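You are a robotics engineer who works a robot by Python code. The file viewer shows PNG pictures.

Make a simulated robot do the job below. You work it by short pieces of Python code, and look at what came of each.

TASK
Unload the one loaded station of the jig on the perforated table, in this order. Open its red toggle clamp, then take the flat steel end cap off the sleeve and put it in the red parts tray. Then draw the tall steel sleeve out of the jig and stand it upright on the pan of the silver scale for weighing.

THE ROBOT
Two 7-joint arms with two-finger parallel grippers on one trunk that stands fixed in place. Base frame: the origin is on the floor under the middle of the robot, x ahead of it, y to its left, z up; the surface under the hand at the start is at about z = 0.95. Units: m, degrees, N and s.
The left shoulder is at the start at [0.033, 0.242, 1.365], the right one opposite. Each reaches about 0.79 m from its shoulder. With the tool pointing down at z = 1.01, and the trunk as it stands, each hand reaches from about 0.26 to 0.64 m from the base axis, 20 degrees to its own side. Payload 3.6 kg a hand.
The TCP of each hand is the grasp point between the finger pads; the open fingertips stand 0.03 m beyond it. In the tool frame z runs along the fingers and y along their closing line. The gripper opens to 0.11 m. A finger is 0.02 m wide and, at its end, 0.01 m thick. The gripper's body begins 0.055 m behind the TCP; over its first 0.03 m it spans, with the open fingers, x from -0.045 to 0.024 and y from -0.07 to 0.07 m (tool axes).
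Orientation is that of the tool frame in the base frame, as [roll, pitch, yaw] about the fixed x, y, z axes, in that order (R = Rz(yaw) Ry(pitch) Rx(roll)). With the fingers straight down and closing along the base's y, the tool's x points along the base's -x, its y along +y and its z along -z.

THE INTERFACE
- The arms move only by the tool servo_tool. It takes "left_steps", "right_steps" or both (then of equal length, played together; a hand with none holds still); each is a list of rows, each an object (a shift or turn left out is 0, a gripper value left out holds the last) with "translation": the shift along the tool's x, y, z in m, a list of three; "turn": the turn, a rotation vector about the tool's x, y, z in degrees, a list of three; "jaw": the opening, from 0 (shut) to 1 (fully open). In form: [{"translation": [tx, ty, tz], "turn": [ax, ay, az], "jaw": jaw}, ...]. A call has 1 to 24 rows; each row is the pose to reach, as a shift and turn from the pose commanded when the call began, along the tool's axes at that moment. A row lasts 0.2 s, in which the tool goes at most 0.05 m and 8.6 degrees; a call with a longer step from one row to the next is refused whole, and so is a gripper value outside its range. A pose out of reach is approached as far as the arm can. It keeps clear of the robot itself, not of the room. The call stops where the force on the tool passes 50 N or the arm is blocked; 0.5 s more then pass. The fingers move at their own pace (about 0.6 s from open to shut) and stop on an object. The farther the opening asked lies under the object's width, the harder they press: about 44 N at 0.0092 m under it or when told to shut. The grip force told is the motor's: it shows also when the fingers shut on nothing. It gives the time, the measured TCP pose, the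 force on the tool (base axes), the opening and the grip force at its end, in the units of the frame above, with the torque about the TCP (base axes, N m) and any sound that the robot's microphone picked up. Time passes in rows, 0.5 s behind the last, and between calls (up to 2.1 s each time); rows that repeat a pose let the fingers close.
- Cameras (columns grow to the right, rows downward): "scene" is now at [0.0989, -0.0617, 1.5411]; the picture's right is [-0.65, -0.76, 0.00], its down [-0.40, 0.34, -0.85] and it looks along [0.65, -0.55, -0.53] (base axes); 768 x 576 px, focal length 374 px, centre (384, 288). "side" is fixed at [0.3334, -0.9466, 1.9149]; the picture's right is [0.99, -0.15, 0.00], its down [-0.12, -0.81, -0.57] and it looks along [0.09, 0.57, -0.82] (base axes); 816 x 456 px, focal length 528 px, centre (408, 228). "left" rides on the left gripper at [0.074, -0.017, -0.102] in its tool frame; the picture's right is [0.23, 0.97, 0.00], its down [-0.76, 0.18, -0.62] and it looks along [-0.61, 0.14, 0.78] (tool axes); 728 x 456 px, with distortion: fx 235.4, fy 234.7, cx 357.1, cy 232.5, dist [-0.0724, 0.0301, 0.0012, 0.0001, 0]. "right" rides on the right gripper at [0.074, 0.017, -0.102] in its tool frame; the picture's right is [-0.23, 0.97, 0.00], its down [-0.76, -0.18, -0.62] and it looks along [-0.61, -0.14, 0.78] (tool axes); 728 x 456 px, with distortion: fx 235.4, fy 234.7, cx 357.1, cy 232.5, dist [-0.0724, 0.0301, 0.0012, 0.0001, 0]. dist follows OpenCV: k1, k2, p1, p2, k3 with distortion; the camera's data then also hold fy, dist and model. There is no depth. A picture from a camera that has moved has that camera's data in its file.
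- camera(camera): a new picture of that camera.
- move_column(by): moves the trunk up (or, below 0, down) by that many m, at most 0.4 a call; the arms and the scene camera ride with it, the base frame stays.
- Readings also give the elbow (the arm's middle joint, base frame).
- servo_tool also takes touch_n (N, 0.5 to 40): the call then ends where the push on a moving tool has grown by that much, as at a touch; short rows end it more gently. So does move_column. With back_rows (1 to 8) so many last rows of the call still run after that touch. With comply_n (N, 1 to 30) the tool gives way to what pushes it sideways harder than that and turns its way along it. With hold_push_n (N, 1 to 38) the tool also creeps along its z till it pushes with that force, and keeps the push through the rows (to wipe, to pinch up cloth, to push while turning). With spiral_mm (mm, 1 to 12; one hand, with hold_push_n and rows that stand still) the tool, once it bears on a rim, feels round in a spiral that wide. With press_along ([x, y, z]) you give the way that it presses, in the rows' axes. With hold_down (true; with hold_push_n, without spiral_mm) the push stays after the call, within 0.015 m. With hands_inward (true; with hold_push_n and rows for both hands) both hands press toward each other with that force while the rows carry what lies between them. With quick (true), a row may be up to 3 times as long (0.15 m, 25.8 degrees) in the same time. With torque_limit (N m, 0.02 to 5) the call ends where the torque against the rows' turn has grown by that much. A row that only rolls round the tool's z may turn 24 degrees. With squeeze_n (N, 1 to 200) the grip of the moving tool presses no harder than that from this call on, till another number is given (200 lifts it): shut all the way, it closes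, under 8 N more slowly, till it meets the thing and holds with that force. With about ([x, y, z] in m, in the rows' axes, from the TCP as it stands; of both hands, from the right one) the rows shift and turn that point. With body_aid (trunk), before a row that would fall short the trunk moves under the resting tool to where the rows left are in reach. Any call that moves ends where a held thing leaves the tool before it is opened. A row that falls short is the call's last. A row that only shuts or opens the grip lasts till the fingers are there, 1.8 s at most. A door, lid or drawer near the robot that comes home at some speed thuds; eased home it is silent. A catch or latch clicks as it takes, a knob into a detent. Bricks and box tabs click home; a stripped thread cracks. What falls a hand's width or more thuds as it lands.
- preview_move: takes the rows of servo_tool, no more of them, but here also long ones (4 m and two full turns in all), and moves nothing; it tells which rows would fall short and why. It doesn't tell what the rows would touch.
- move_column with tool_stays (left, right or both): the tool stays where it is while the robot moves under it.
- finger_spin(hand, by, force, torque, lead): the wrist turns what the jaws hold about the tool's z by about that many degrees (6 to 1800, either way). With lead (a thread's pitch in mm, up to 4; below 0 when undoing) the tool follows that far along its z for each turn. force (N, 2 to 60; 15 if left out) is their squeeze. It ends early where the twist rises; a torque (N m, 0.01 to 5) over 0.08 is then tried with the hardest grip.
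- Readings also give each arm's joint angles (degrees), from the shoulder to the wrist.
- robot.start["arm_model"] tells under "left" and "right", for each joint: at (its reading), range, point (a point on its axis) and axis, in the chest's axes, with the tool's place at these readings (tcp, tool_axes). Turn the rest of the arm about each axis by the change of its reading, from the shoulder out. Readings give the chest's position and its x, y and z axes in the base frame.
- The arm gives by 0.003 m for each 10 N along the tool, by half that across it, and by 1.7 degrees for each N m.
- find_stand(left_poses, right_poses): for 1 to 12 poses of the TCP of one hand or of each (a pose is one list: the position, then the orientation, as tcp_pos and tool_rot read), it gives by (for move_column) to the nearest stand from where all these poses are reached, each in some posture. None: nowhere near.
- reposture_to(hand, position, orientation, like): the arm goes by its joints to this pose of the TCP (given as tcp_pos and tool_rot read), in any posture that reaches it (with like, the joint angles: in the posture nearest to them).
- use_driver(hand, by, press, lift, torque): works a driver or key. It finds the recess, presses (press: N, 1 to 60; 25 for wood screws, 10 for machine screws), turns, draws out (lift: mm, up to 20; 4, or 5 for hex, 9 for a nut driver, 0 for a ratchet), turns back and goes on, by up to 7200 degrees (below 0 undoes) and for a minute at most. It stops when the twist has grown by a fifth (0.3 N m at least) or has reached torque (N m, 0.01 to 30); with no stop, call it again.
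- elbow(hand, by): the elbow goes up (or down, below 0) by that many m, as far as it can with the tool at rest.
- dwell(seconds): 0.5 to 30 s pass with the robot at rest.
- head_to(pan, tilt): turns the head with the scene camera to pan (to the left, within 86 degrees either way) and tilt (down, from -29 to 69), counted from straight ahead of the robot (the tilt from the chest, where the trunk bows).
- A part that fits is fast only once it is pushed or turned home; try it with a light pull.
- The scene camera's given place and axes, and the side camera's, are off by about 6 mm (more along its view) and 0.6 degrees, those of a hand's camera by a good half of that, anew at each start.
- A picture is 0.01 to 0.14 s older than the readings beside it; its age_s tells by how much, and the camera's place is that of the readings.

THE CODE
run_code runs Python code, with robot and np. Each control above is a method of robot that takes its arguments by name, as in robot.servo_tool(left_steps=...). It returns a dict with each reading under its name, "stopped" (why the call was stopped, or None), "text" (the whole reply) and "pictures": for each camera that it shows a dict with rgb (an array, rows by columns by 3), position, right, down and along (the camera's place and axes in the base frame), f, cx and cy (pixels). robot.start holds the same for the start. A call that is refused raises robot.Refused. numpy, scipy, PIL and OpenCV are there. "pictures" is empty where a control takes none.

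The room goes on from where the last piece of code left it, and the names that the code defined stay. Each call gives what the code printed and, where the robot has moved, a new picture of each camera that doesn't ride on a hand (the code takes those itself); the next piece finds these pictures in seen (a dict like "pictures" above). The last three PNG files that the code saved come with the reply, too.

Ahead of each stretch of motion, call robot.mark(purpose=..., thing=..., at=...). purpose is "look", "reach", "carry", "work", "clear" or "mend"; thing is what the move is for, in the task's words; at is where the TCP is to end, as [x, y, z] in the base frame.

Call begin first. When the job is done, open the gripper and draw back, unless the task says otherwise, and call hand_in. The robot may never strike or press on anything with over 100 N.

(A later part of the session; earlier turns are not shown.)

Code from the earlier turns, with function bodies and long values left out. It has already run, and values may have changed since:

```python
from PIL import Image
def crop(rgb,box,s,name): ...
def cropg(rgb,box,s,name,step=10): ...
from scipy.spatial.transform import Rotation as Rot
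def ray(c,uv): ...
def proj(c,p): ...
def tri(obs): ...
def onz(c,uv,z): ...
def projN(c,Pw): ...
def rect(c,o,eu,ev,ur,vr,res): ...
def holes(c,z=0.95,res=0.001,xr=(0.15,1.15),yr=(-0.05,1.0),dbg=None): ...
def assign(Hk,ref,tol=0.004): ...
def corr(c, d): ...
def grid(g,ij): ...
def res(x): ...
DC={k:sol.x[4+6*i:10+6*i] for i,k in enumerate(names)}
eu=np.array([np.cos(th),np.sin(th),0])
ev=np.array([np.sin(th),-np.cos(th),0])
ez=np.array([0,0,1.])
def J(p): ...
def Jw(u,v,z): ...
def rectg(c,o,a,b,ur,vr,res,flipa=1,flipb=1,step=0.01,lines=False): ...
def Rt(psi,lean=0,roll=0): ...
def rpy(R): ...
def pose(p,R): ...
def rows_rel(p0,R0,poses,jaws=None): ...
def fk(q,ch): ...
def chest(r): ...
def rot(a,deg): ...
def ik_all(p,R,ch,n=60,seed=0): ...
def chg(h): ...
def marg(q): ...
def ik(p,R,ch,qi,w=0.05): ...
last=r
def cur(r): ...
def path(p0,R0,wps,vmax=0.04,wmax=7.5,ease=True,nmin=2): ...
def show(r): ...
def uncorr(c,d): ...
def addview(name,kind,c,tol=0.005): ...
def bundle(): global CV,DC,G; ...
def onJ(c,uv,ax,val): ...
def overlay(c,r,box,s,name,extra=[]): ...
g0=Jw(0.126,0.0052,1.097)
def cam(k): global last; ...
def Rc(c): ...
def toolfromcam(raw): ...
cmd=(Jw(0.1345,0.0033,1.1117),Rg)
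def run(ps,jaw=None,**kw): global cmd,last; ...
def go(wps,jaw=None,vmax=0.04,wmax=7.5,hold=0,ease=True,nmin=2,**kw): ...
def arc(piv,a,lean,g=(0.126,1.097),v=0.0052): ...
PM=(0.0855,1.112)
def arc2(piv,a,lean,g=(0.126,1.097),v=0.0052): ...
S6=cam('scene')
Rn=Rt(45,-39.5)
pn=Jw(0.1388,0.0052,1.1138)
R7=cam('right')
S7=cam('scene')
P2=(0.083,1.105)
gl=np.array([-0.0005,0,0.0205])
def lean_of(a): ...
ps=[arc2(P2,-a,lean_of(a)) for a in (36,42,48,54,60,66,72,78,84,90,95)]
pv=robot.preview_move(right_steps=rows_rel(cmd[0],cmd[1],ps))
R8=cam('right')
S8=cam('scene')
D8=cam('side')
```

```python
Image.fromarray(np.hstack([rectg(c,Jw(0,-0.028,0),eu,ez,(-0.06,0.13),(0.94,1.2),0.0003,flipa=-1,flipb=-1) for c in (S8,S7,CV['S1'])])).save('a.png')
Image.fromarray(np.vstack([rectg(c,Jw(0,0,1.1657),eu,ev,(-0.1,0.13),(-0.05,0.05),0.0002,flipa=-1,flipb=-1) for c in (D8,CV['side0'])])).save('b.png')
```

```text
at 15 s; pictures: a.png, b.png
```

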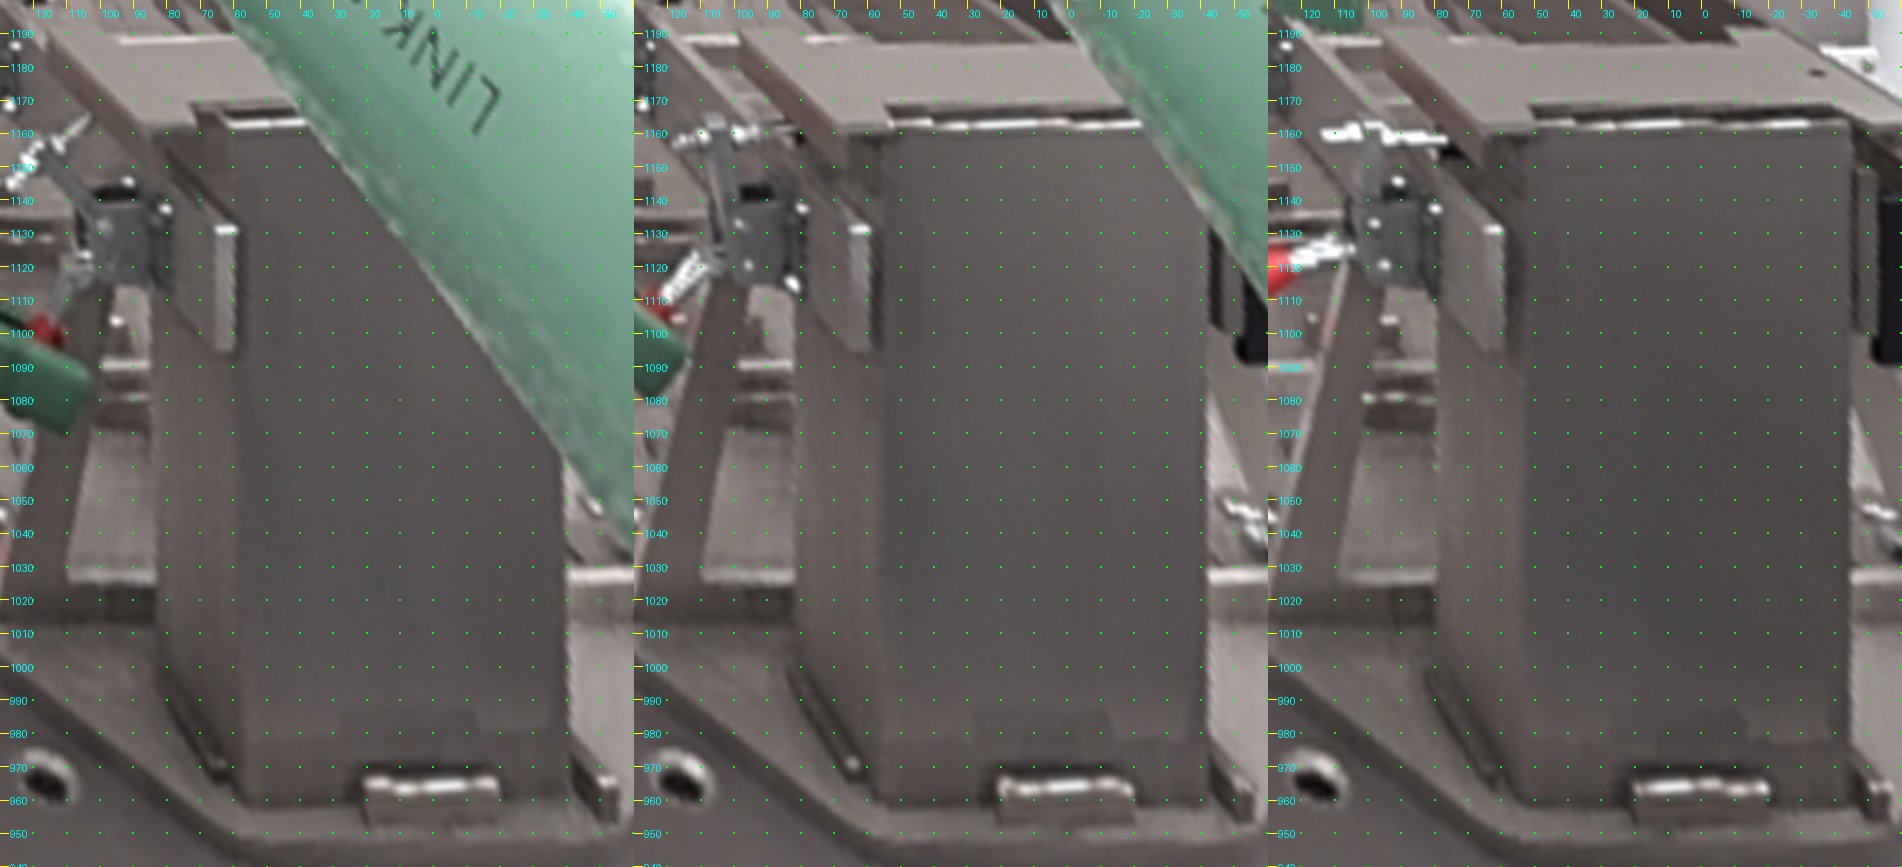

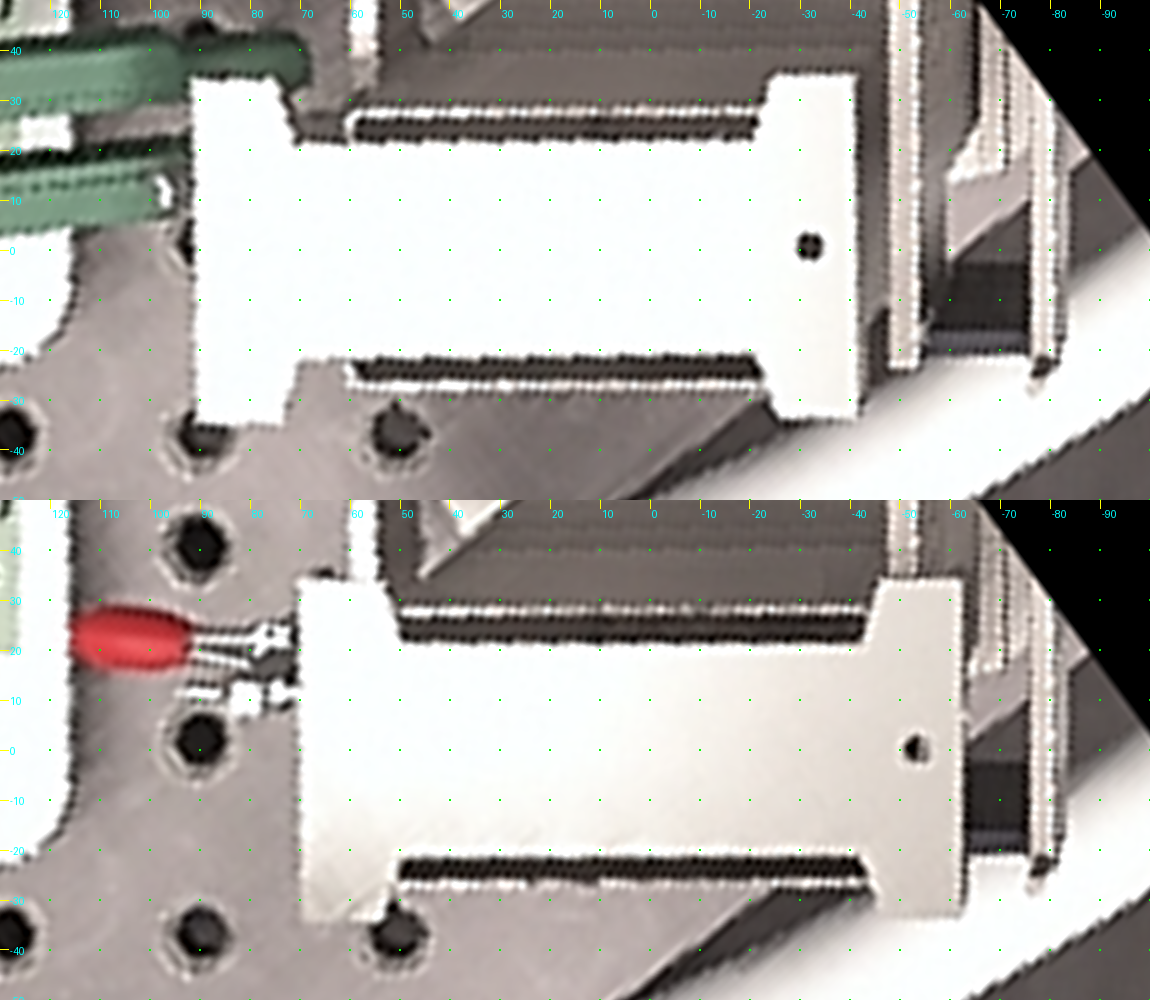

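```python
Re=Rt(45,-42)
pe=Jw(0.083,0.0003,1.160)-0.018*Re[:,2]
cmd=(Jw(0.120,0.0056,1.077),Rt(45,-63))
ps=[cmd]+path(cmd[0],cmd[1],[(Jw(.134,.004,1.125),Rt(45,-54)),(Jw(.122,.001,1.172),Rt(45,-45)),(pe,Re)],vmax=0.028)
pv=robot.preview_move(right_steps=rows_rel(cmd[0],cmd[1],ps));print(pv['text'],len(ps))
if 'every row' in pv['text']:
    robot.mark(purpose='mend',thing='flat steel end cap',at=[float(x) for x in pe])
    run(ps,jaw=[0.3]+[0.82]*(len(ps)-1))
R9=cam('right');S9=cam('scene');D9=cam('side')
print('cam est',J(toolfromcam(uncorr(R9,DC['right']))[0]))
overlay(R9,last,(160,20,560,300),3,'a.png')
Image.fromarray(np.hstack([rectg(c,Jw(0,0.005,0),eu,ez,(0.03,0.15),(1.04,1.18),0.00017,flipa=-1,flipb=-1) for c in (S9,S8)])).save('c.png')
Image.fromarray(np.vstack([rectg(c,Jw(0,0,1.1657),eu,ev,(-0.1,0.13),(-0.06,0.06),0.0002,flipa=-1,flipb=-1) for c in (D9,R9)])).save('b.png')
```

```text
every row is in reach 7
t 18.5 stop None J [0.0967 0.0035 1.173 ] p [ 0.363  -0.6307  1.173 ] rot [-179.5, -41.7, -134.5] F [-0.1, 0.0, 1.0] T [0.0, -0.05, -0.03] w 0.0899 gf 0.1 q [-26.1, 120.9, 14.8, 79.7, 138.4, -132.7, 1.5] chest [0.038, 0.0006, 1.2446]
  > right joints allow a turn about the tool's z of: [200.0, -190.0]
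   Fj [-0.1 -0.1  1. ] cmd [0.095  0.0003 1.1734]
cam est [0.0965 0.0013 1.1721]
at 18 s; pictures: scene, side, a.png, c.png, b.png
```

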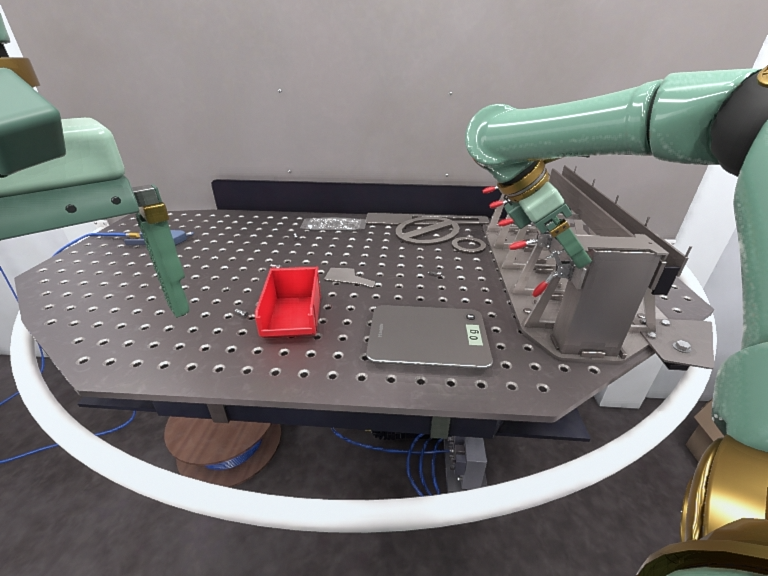

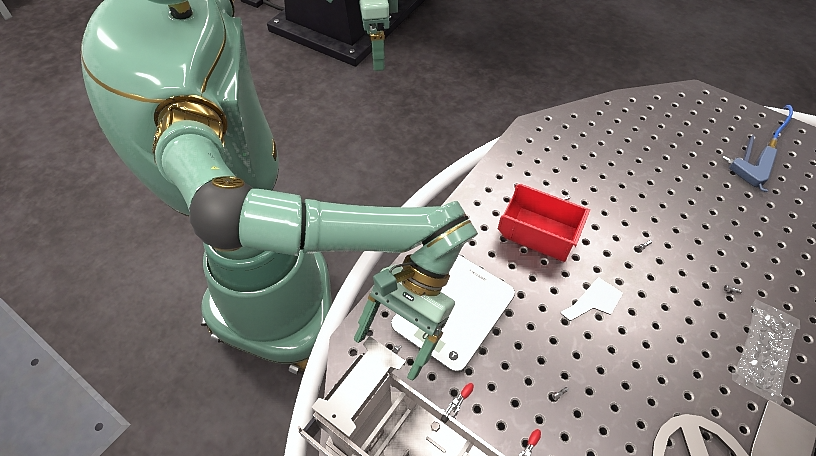

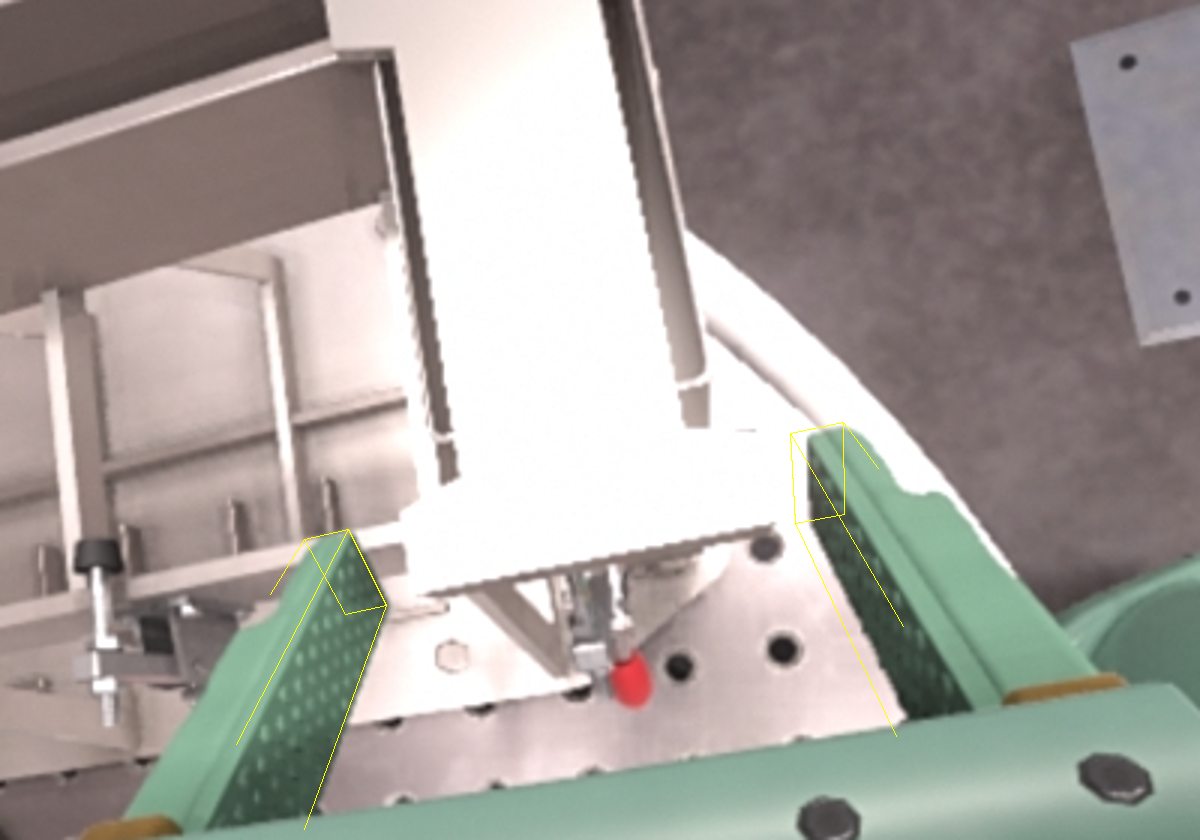

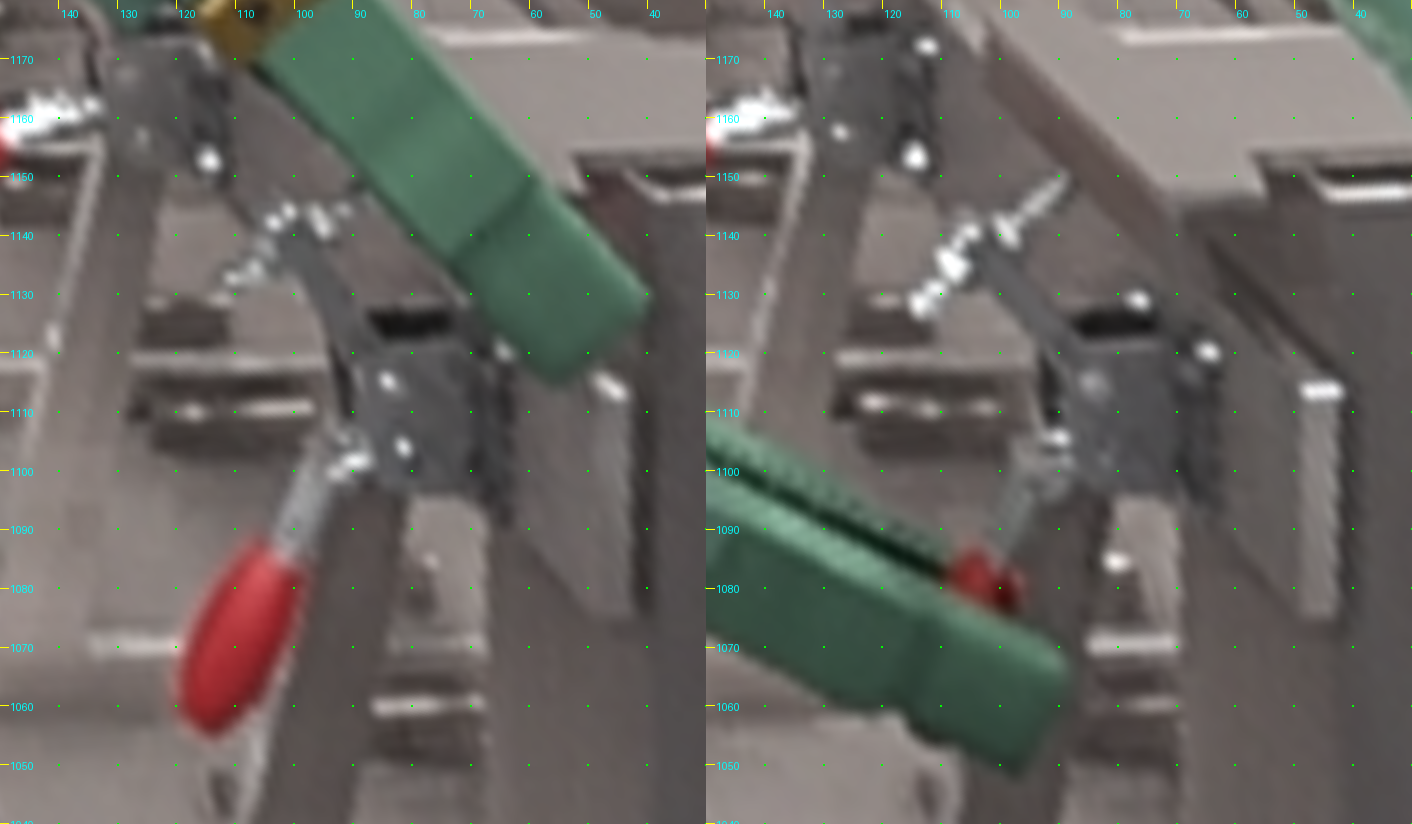

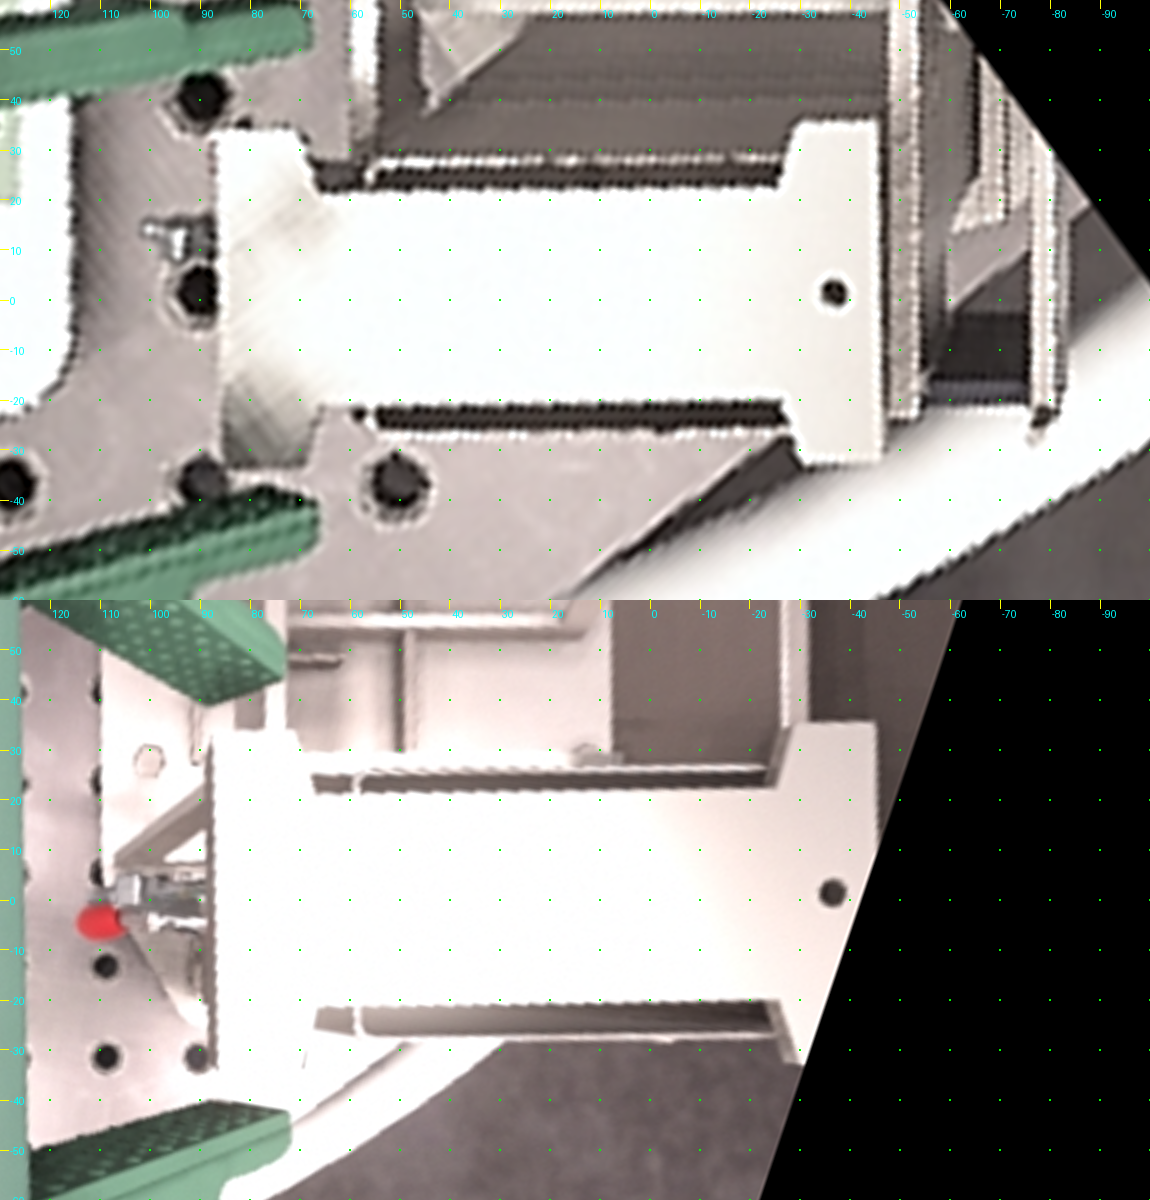

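```python
cmd=(Jw(0.0962,0.0016,1.1727),Rot.from_euler('xyz',[-179.5,-41.7,-134.5],degrees=True).as_matrix())
pe=Jw(0.079,0.0003,1.160)-0.018*Re[:,2]
robot.mark(purpose='mend',thing='flat steel end cap',at=[float(x) for x in pe+0.016*ez])
run([(pe,Re)]*3,jaw=[0.75,0.0,0.0])
if 0.062<last['right_grip_width']<0.07:
    run([(pe+d*ez,Re) for d in (0.004,0.011,0.016)])
R10=cam('right');S10=cam('scene');D10=cam('side')
cropg(S10['rgb'],(520,200,700,320),6,'a.png')
cropg(R10['rgb'],(160,20,560,300),3,'b.png',step=20)
```

```text
t 19.8 stop None J [0.0904 0.0004 1.1735] p [ 0.3564 -0.633   1.1735] rot [179.4, -41.8, -135.0] F [0.2, -0.2, 0.9] T [0.1, -0.08, 0.02] w 0.0674 gf 44.1 q [-25.4, 120.9, 13.7, 79.0, 139.6, -133.4, 1.5] chest [0.0381, 0.0004, 1.2446]
  > right joints allow a turn about the tool's z of: [200.0, -190.0]
   Fj [0.  0.3 0.9] cmd [0.091  0.0003 1.1734]
t 20.9 stop None J [ 0.0919 -0.0001  1.1892] p [ 0.3571 -0.6315  1.1892] rot [179.5, -41.7, -134.9] F [0.6, -0.4, -1.0] T [0.06, -0.1, -0.01] w 0.0674 gf 44.0 q [-23.5, 122.2, 12.6, 78.5, 141.5, -134.8, 1.1] chest [0.0382, 0.0002, 1.2446]
  > right joints allow a turn about the tool's z of: [200.0, -190.0]
   Fj [ 0.1  0.7 -1. ] cmd [0.091  0.0003 1.1894]
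at 21 s; pictures: scene, side, a.png, b.png
```

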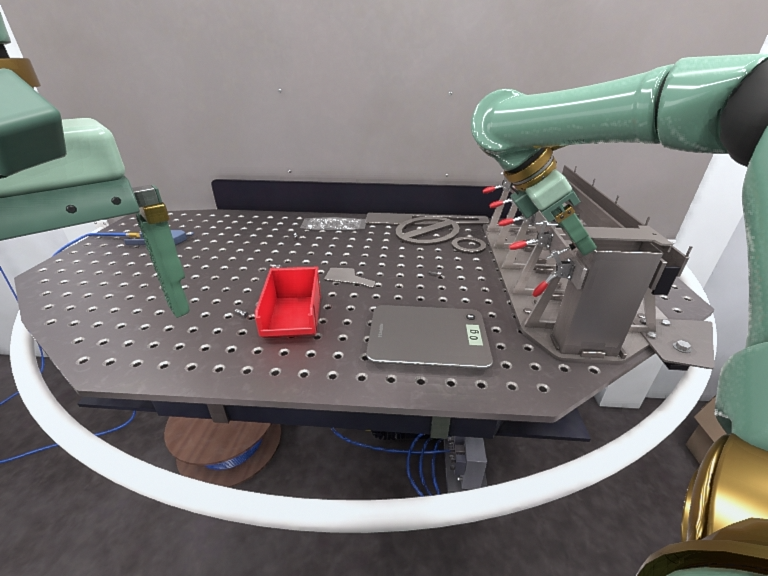

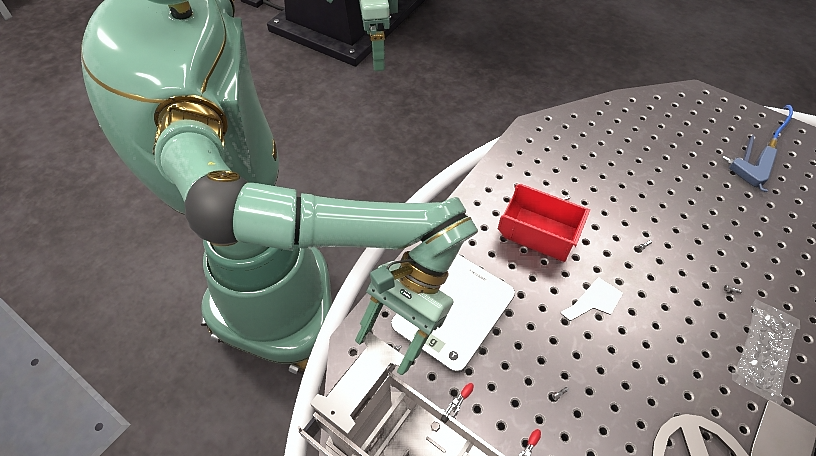

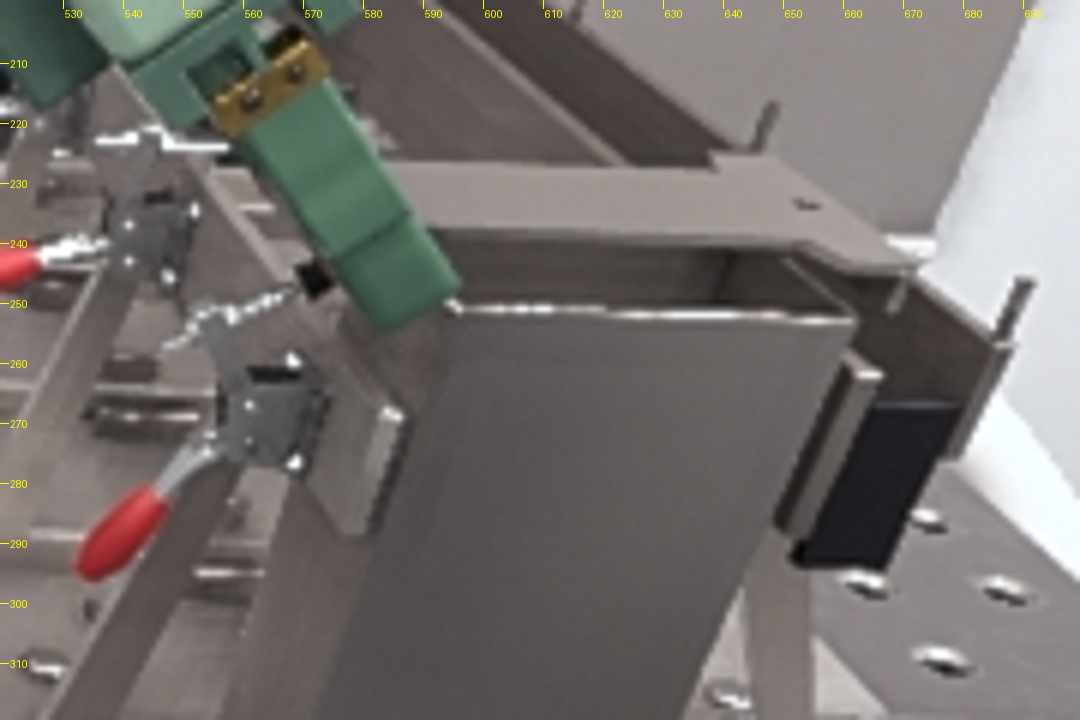

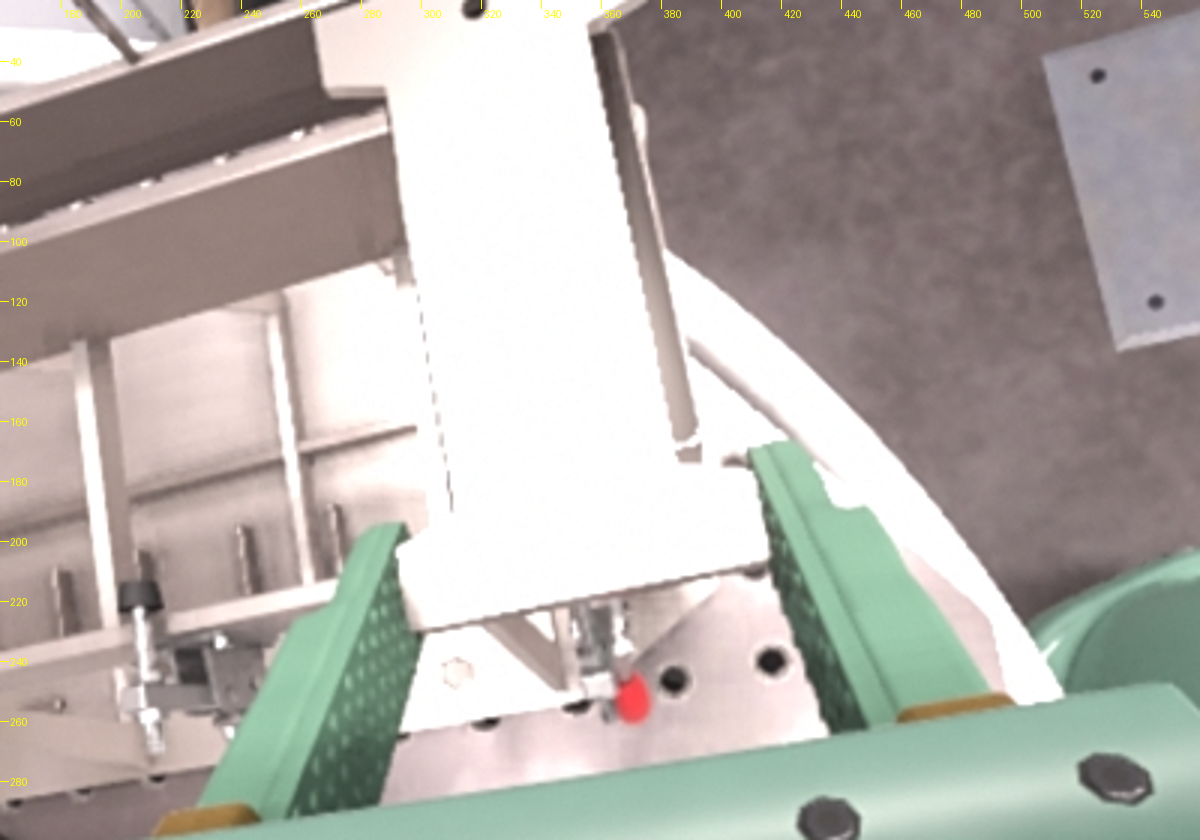

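```python
print('pad',onJ(S10,(571.5,246),1,0.0052),'pad front',onJ(S10,(574.7,247.7),1,0.0052),onJ(S10,(572.7,242.7),1,0.0052))
print('sleeve corners',onJ(S10,(594.5,250.5),1,-0.028),onJ(S10,(662,253),1,-0.028))
print('cap corner C',onJ(S10,(672.5,244),1,-0.033),'lip bottom',onJ(S10,(668,251.5),1,-0.033))
print('rear rail',onJ(S10,(661,261.5),1,-0.028),onJ(S10,(666,262),1,-0.028), J(tri([(S10,(663.5,262)),(D8,(313.7,413.5))])[0]))
Image.fromarray(rectg(S10,Jw(0,0.005,0),eu,ez,(0.03,0.15),(1.04,1.19),0.00017,flipa=-1,flipb=-1)).save('c.png')
Image.fromarray(np.vstack([rectg(c,Jw(0,0,1.1817),eu,ev,(-0.1,0.13),(-0.06,0.06),0.0002,flipa=-1,flipb=-1) for c in (D10,R10)])).save('b.png')
```

```text
pad [0.0774 0.0052 1.1537] pad front [0.0717 0.0052 1.151 ] [0.0771 0.0052 1.1595]
sleeve corners [ 0.0572 -0.028   1.163 ] [-0.0403 -0.028   1.1631]
cap corner C [-0.0457 -0.033   1.1804] lip bottom [-0.0442 -0.033   1.1682]
rear rail [-0.0443 -0.028   1.1489] [-0.0517 -0.028   1.1484] [-0.0486 -0.0279  1.1481]
at 21 s; pictures: c.png, b.png
```

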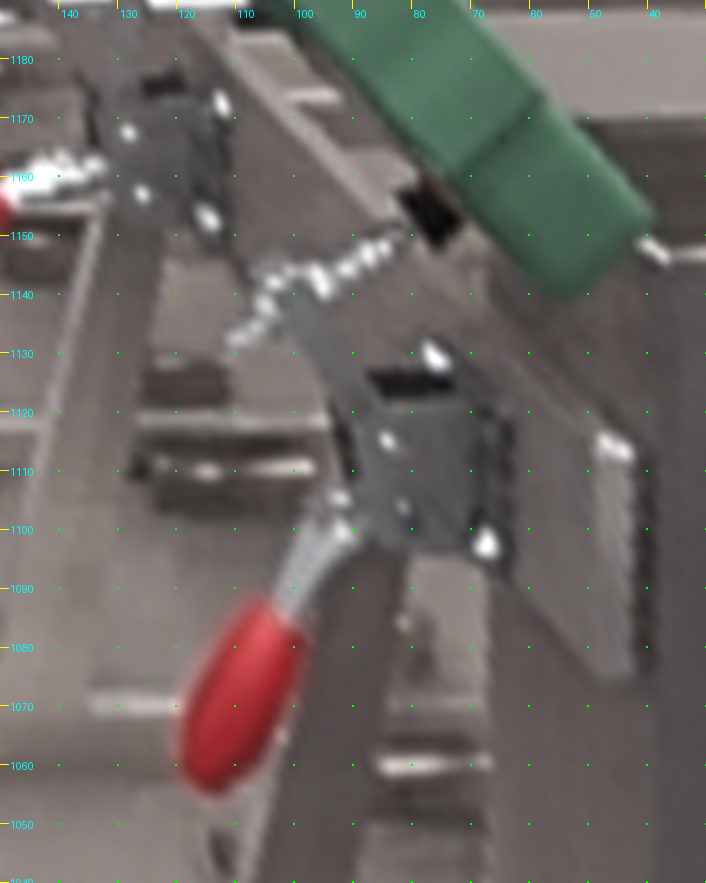

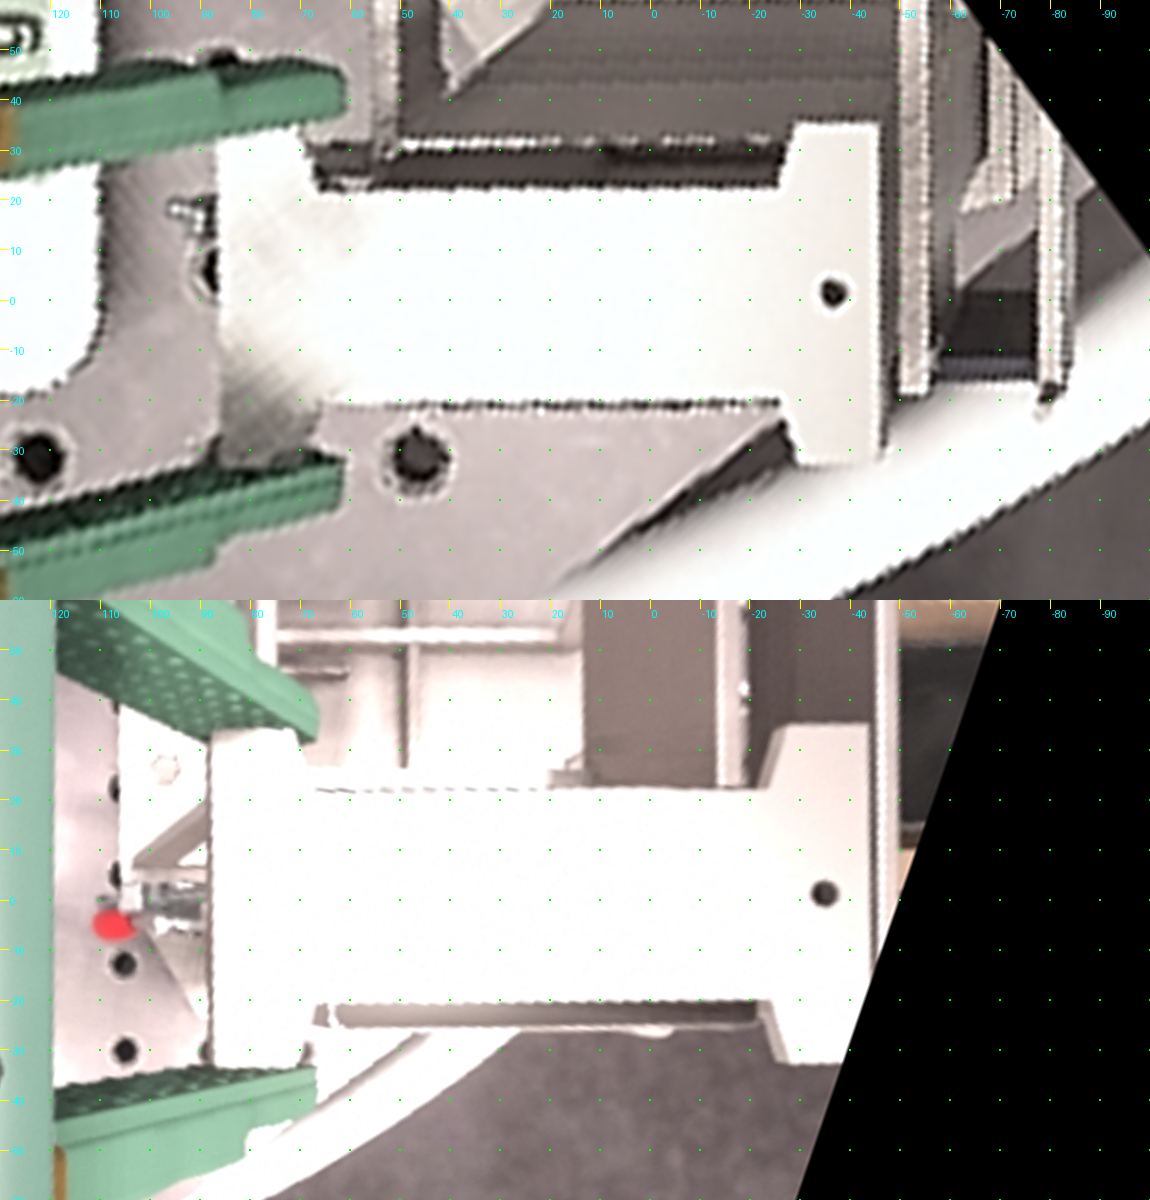

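```python
pe2=pe-0.0205*eu
robot.mark(purpose='mend',thing='flat steel end cap',at=[float(x) for x in pe2])
run([(pe+0.0165*ez-0.007*eu,Re),(pe+0.0165*ez-0.017*eu,Re),(pe2+0.015*ez,Re),(pe2+0.009*ez,Re),(pe2+0.003*ez,Re),(pe2,Re)])
F=np.array(last['right_wrist_force'])
if last['stopped'] is None and np.linalg.norm(F)<5:
    Rp=Rt(45,-63)
    def tip(u,z,R=Rp,v=0.0052):return (Jw(u,v,z)-0.03*R[:,2],R)
    robot.mark(purpose='reach',thing='red toggle clamp',at=[float(x) for x in tip(0.128,1.072)[0]])
    ps=[cmd]+path(cmd[0],cmd[1],[(Jw(.135,.002,1.178),Rt(45,-48)),(Jw(.166,.0052,1.125),Rt(45,-57)),tip(0.128,1.072)],vmax=0.03)
    print([np.round(J(p[0]),3) for p in ps])
    jw=[0.8]*4+[0.0]*(len(ps)-4)
    run(ps,jaw=jw)
R11=cam('right');S11=cam('scene');D11=cam('side')
print('cam est',J(toolfromcam(uncorr(R11,DC['right']))[0]))
overlay(R11,last,(220,0,480,280),4,'a.png')
Image.fromarray(rectg(S11,Jw(0,0.005,0),eu,ez,(0.03,0.15),(1.04,1.19),0.00017,flipa=-1,flipb=-1)).save('c.png')
Image.fromarray(rectg(D11,Jw(0,0,1.1657),eu,ev,(-0.1,0.13),(-0.06,0.06),0.0002,flipa=-1,flipb=-1)).save('b.png')
```

```text
t 22.5 stop None J [0.0713 0.0005 1.1731] p [ 0.3429 -0.6465  1.1731] rot [179.4, -42.1, -135.0] F [-0.4, 0.5, 2.0] T [0.11, 0.05, 0.02] w 0.0674 gf 44.0 q [-22.6, 117.3, 12.9, 79.8, 137.2, -135.8, 1.5] chest [0.0353, -0.0007, 1.2462]
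  > right joints allow a turn about the tool's z of: [200.0, -190.0]
   Fj [ 0.1 -0.6  2. ] cmd [0.0705 0.0003 1.1734]
[array([0.071, 0.   , 1.173]), array([0.087, 0.   , 1.176]), array([0.117, 0.001, 1.178]), array([0.138, 0.002, 1.177]), array([0.157, 0.004, 1.156]), array([0.166, 0.005, 1.126]), array([0.161, 0.005, 1.099]), array([0.155, 0.005, 1.086])]
t 24.8 stop None J [0.1537 0.0042 1.0853] p [ 0.4039 -0.591   1.0853] rot [-180.0, -63.0, -135.4] F [-0.1, -0.5, -0.7] T [0.0, -0.01, -0.02] w 0.0 gf 31.2 q [-58.3, 138.6, 17.0, 68.6, 141.2, -128.0, 8.8] chest [0.0358, 0.0004, 1.2491]
  > right joints allow a turn about the tool's z of: [170.0, -200.0]
   Fj [-0.4  0.3 -0.7] cmd [0.1547 0.0051 1.0856]
cam est [0.1515 0.0047 1.0855]
at 25 s; pictures: scene, side, a.png, c.png, b.png
```

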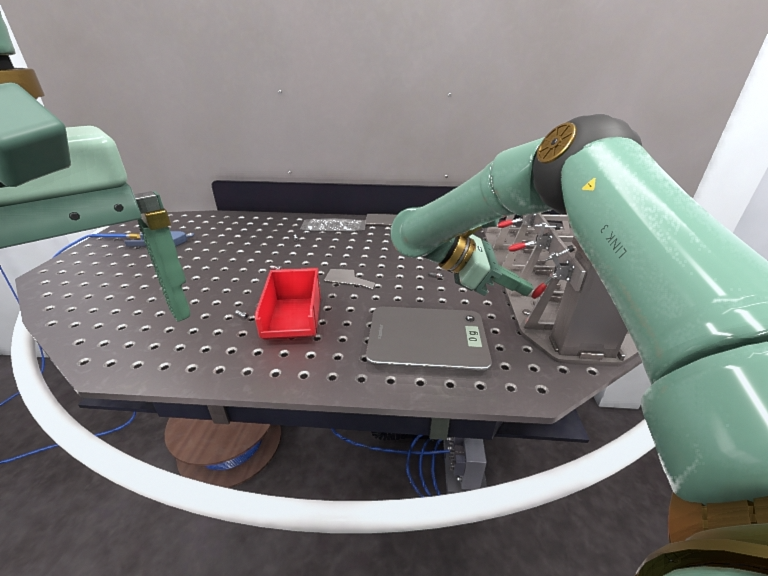

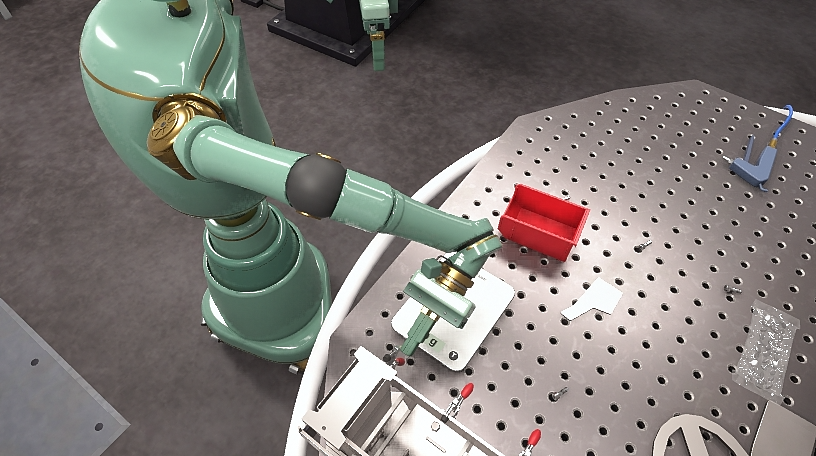

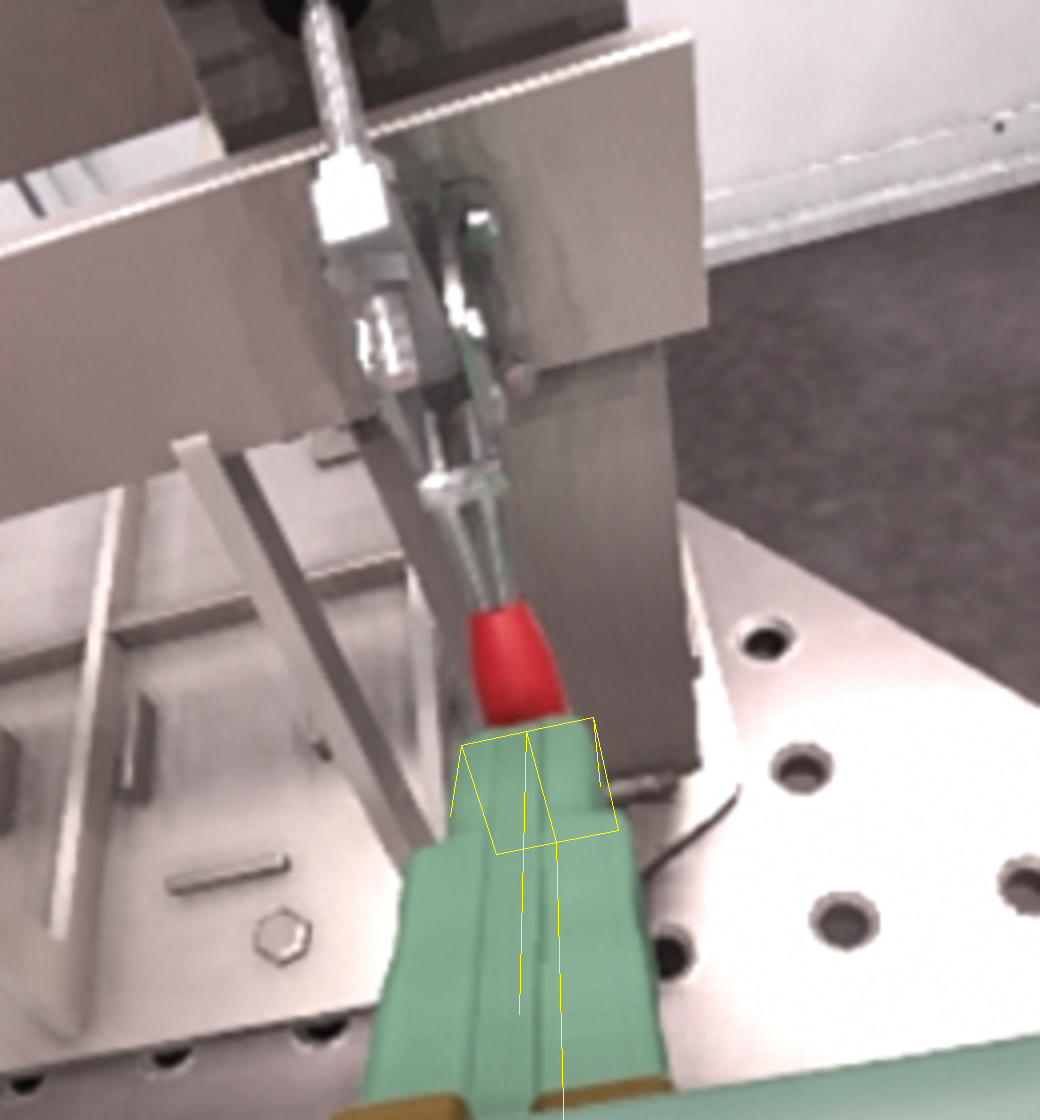

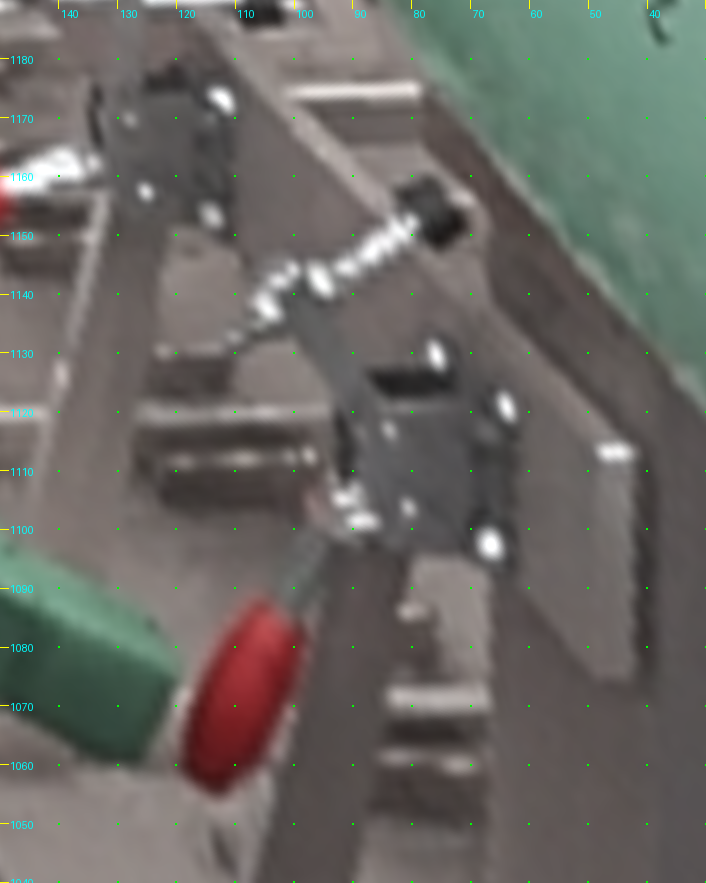

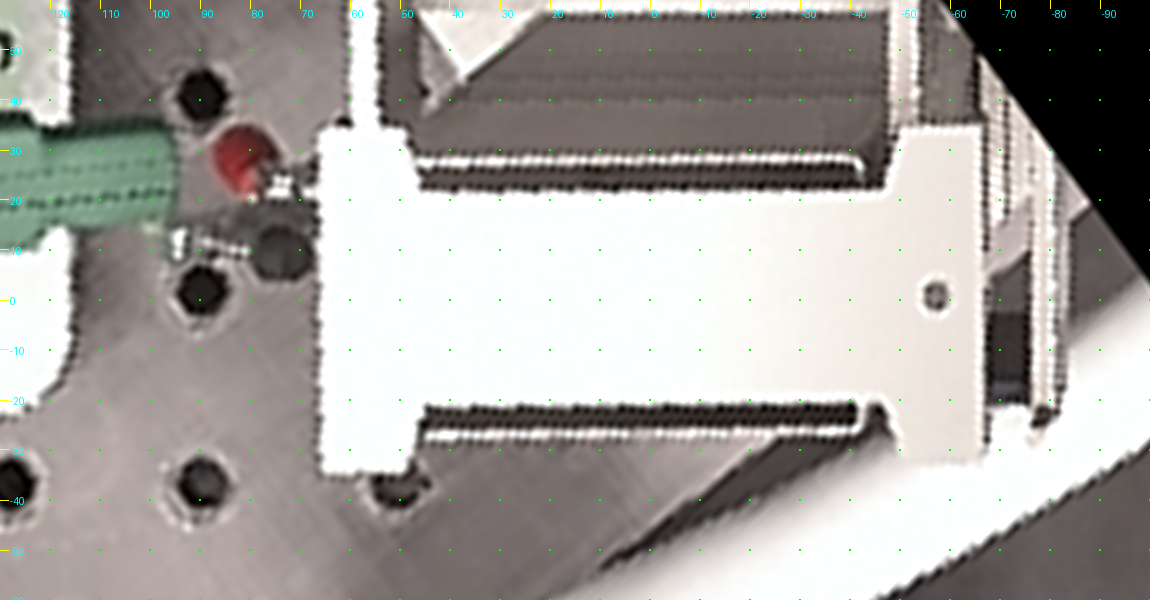

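```python
robot.mark(purpose='work',thing='red toggle clamp',at=[float(x) for x in tip(0.097,1.061)[0]])
ps=[tip(u,z) for u,z in [(0.123,1.0695),(0.118,1.067),(0.113,1.065),(0.108,1.063),(0.103,1.0615),(0.098,1.0605),(0.093,1.0595),(0.088,1.059),(0.083,1.0585),(0.078,1.058),(0.073,1.058),(0.068,1.058)]]
pv=robot.preview_move(right_steps=rows_rel(cmd[0],cmd[1],ps));print(pv['text'])
run(ps,touch_n=13)
R12=cam('right');S12=cam('scene');D12=cam('side')
print('cam est',J(toolfromcam(uncorr(R12,DC['right']))[0]))
overlay(R12,last,(220,0,480,280),4,'a.png')
Image.fromarray(rectg(S12,Jw(0,0.005,0),eu,ez,(0.03,0.15),(1.03,1.19),0.00017,flipa=-1,flipb=-1)).save('c.png')
Image.fromarray(rectg(D12,Jw(0,0,1.1657),eu,ev,(-0.1,0.13),(-0.06,0.06),0.0002,flipa=-1,flipb=-1)).save('b.png')
```

```text
every row is in reach
t 27.0 stop stopped in row 8 (right hand): the force on the tool changed by as much as was asked; the commanded pose now lies on the row's line, as far along as the tool got J [0.1323 0.0054 1.0751] p [ 0.3896 -0.6069  1.0751] rot [-179.7, -62.6, -135.3] F [5.4, 4.5, 0.3] T [-0.01, -0.01, -0.03] w 0.0 gf 31.1 q [-57.3, 135.2, 16.3, 71.2, 136.8, -125.2, 8.0] chest [0.0357, -0.0, 1.2499]
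  > right joints allow a turn about the tool's z of: [170.0, -190.0]
  > stopped in row 8 (right hand): the force on the tool changed by as much as was asked; the commanded pose now lies on the row's line, as far along as the tool got
   Fj [7.  0.6 0.3] cmd [0.1323 0.0054 1.0751]
cam est [0.1307 0.0047 1.0752]
at 27 s; pictures: scene, side, a.png, c.png, b.png
```

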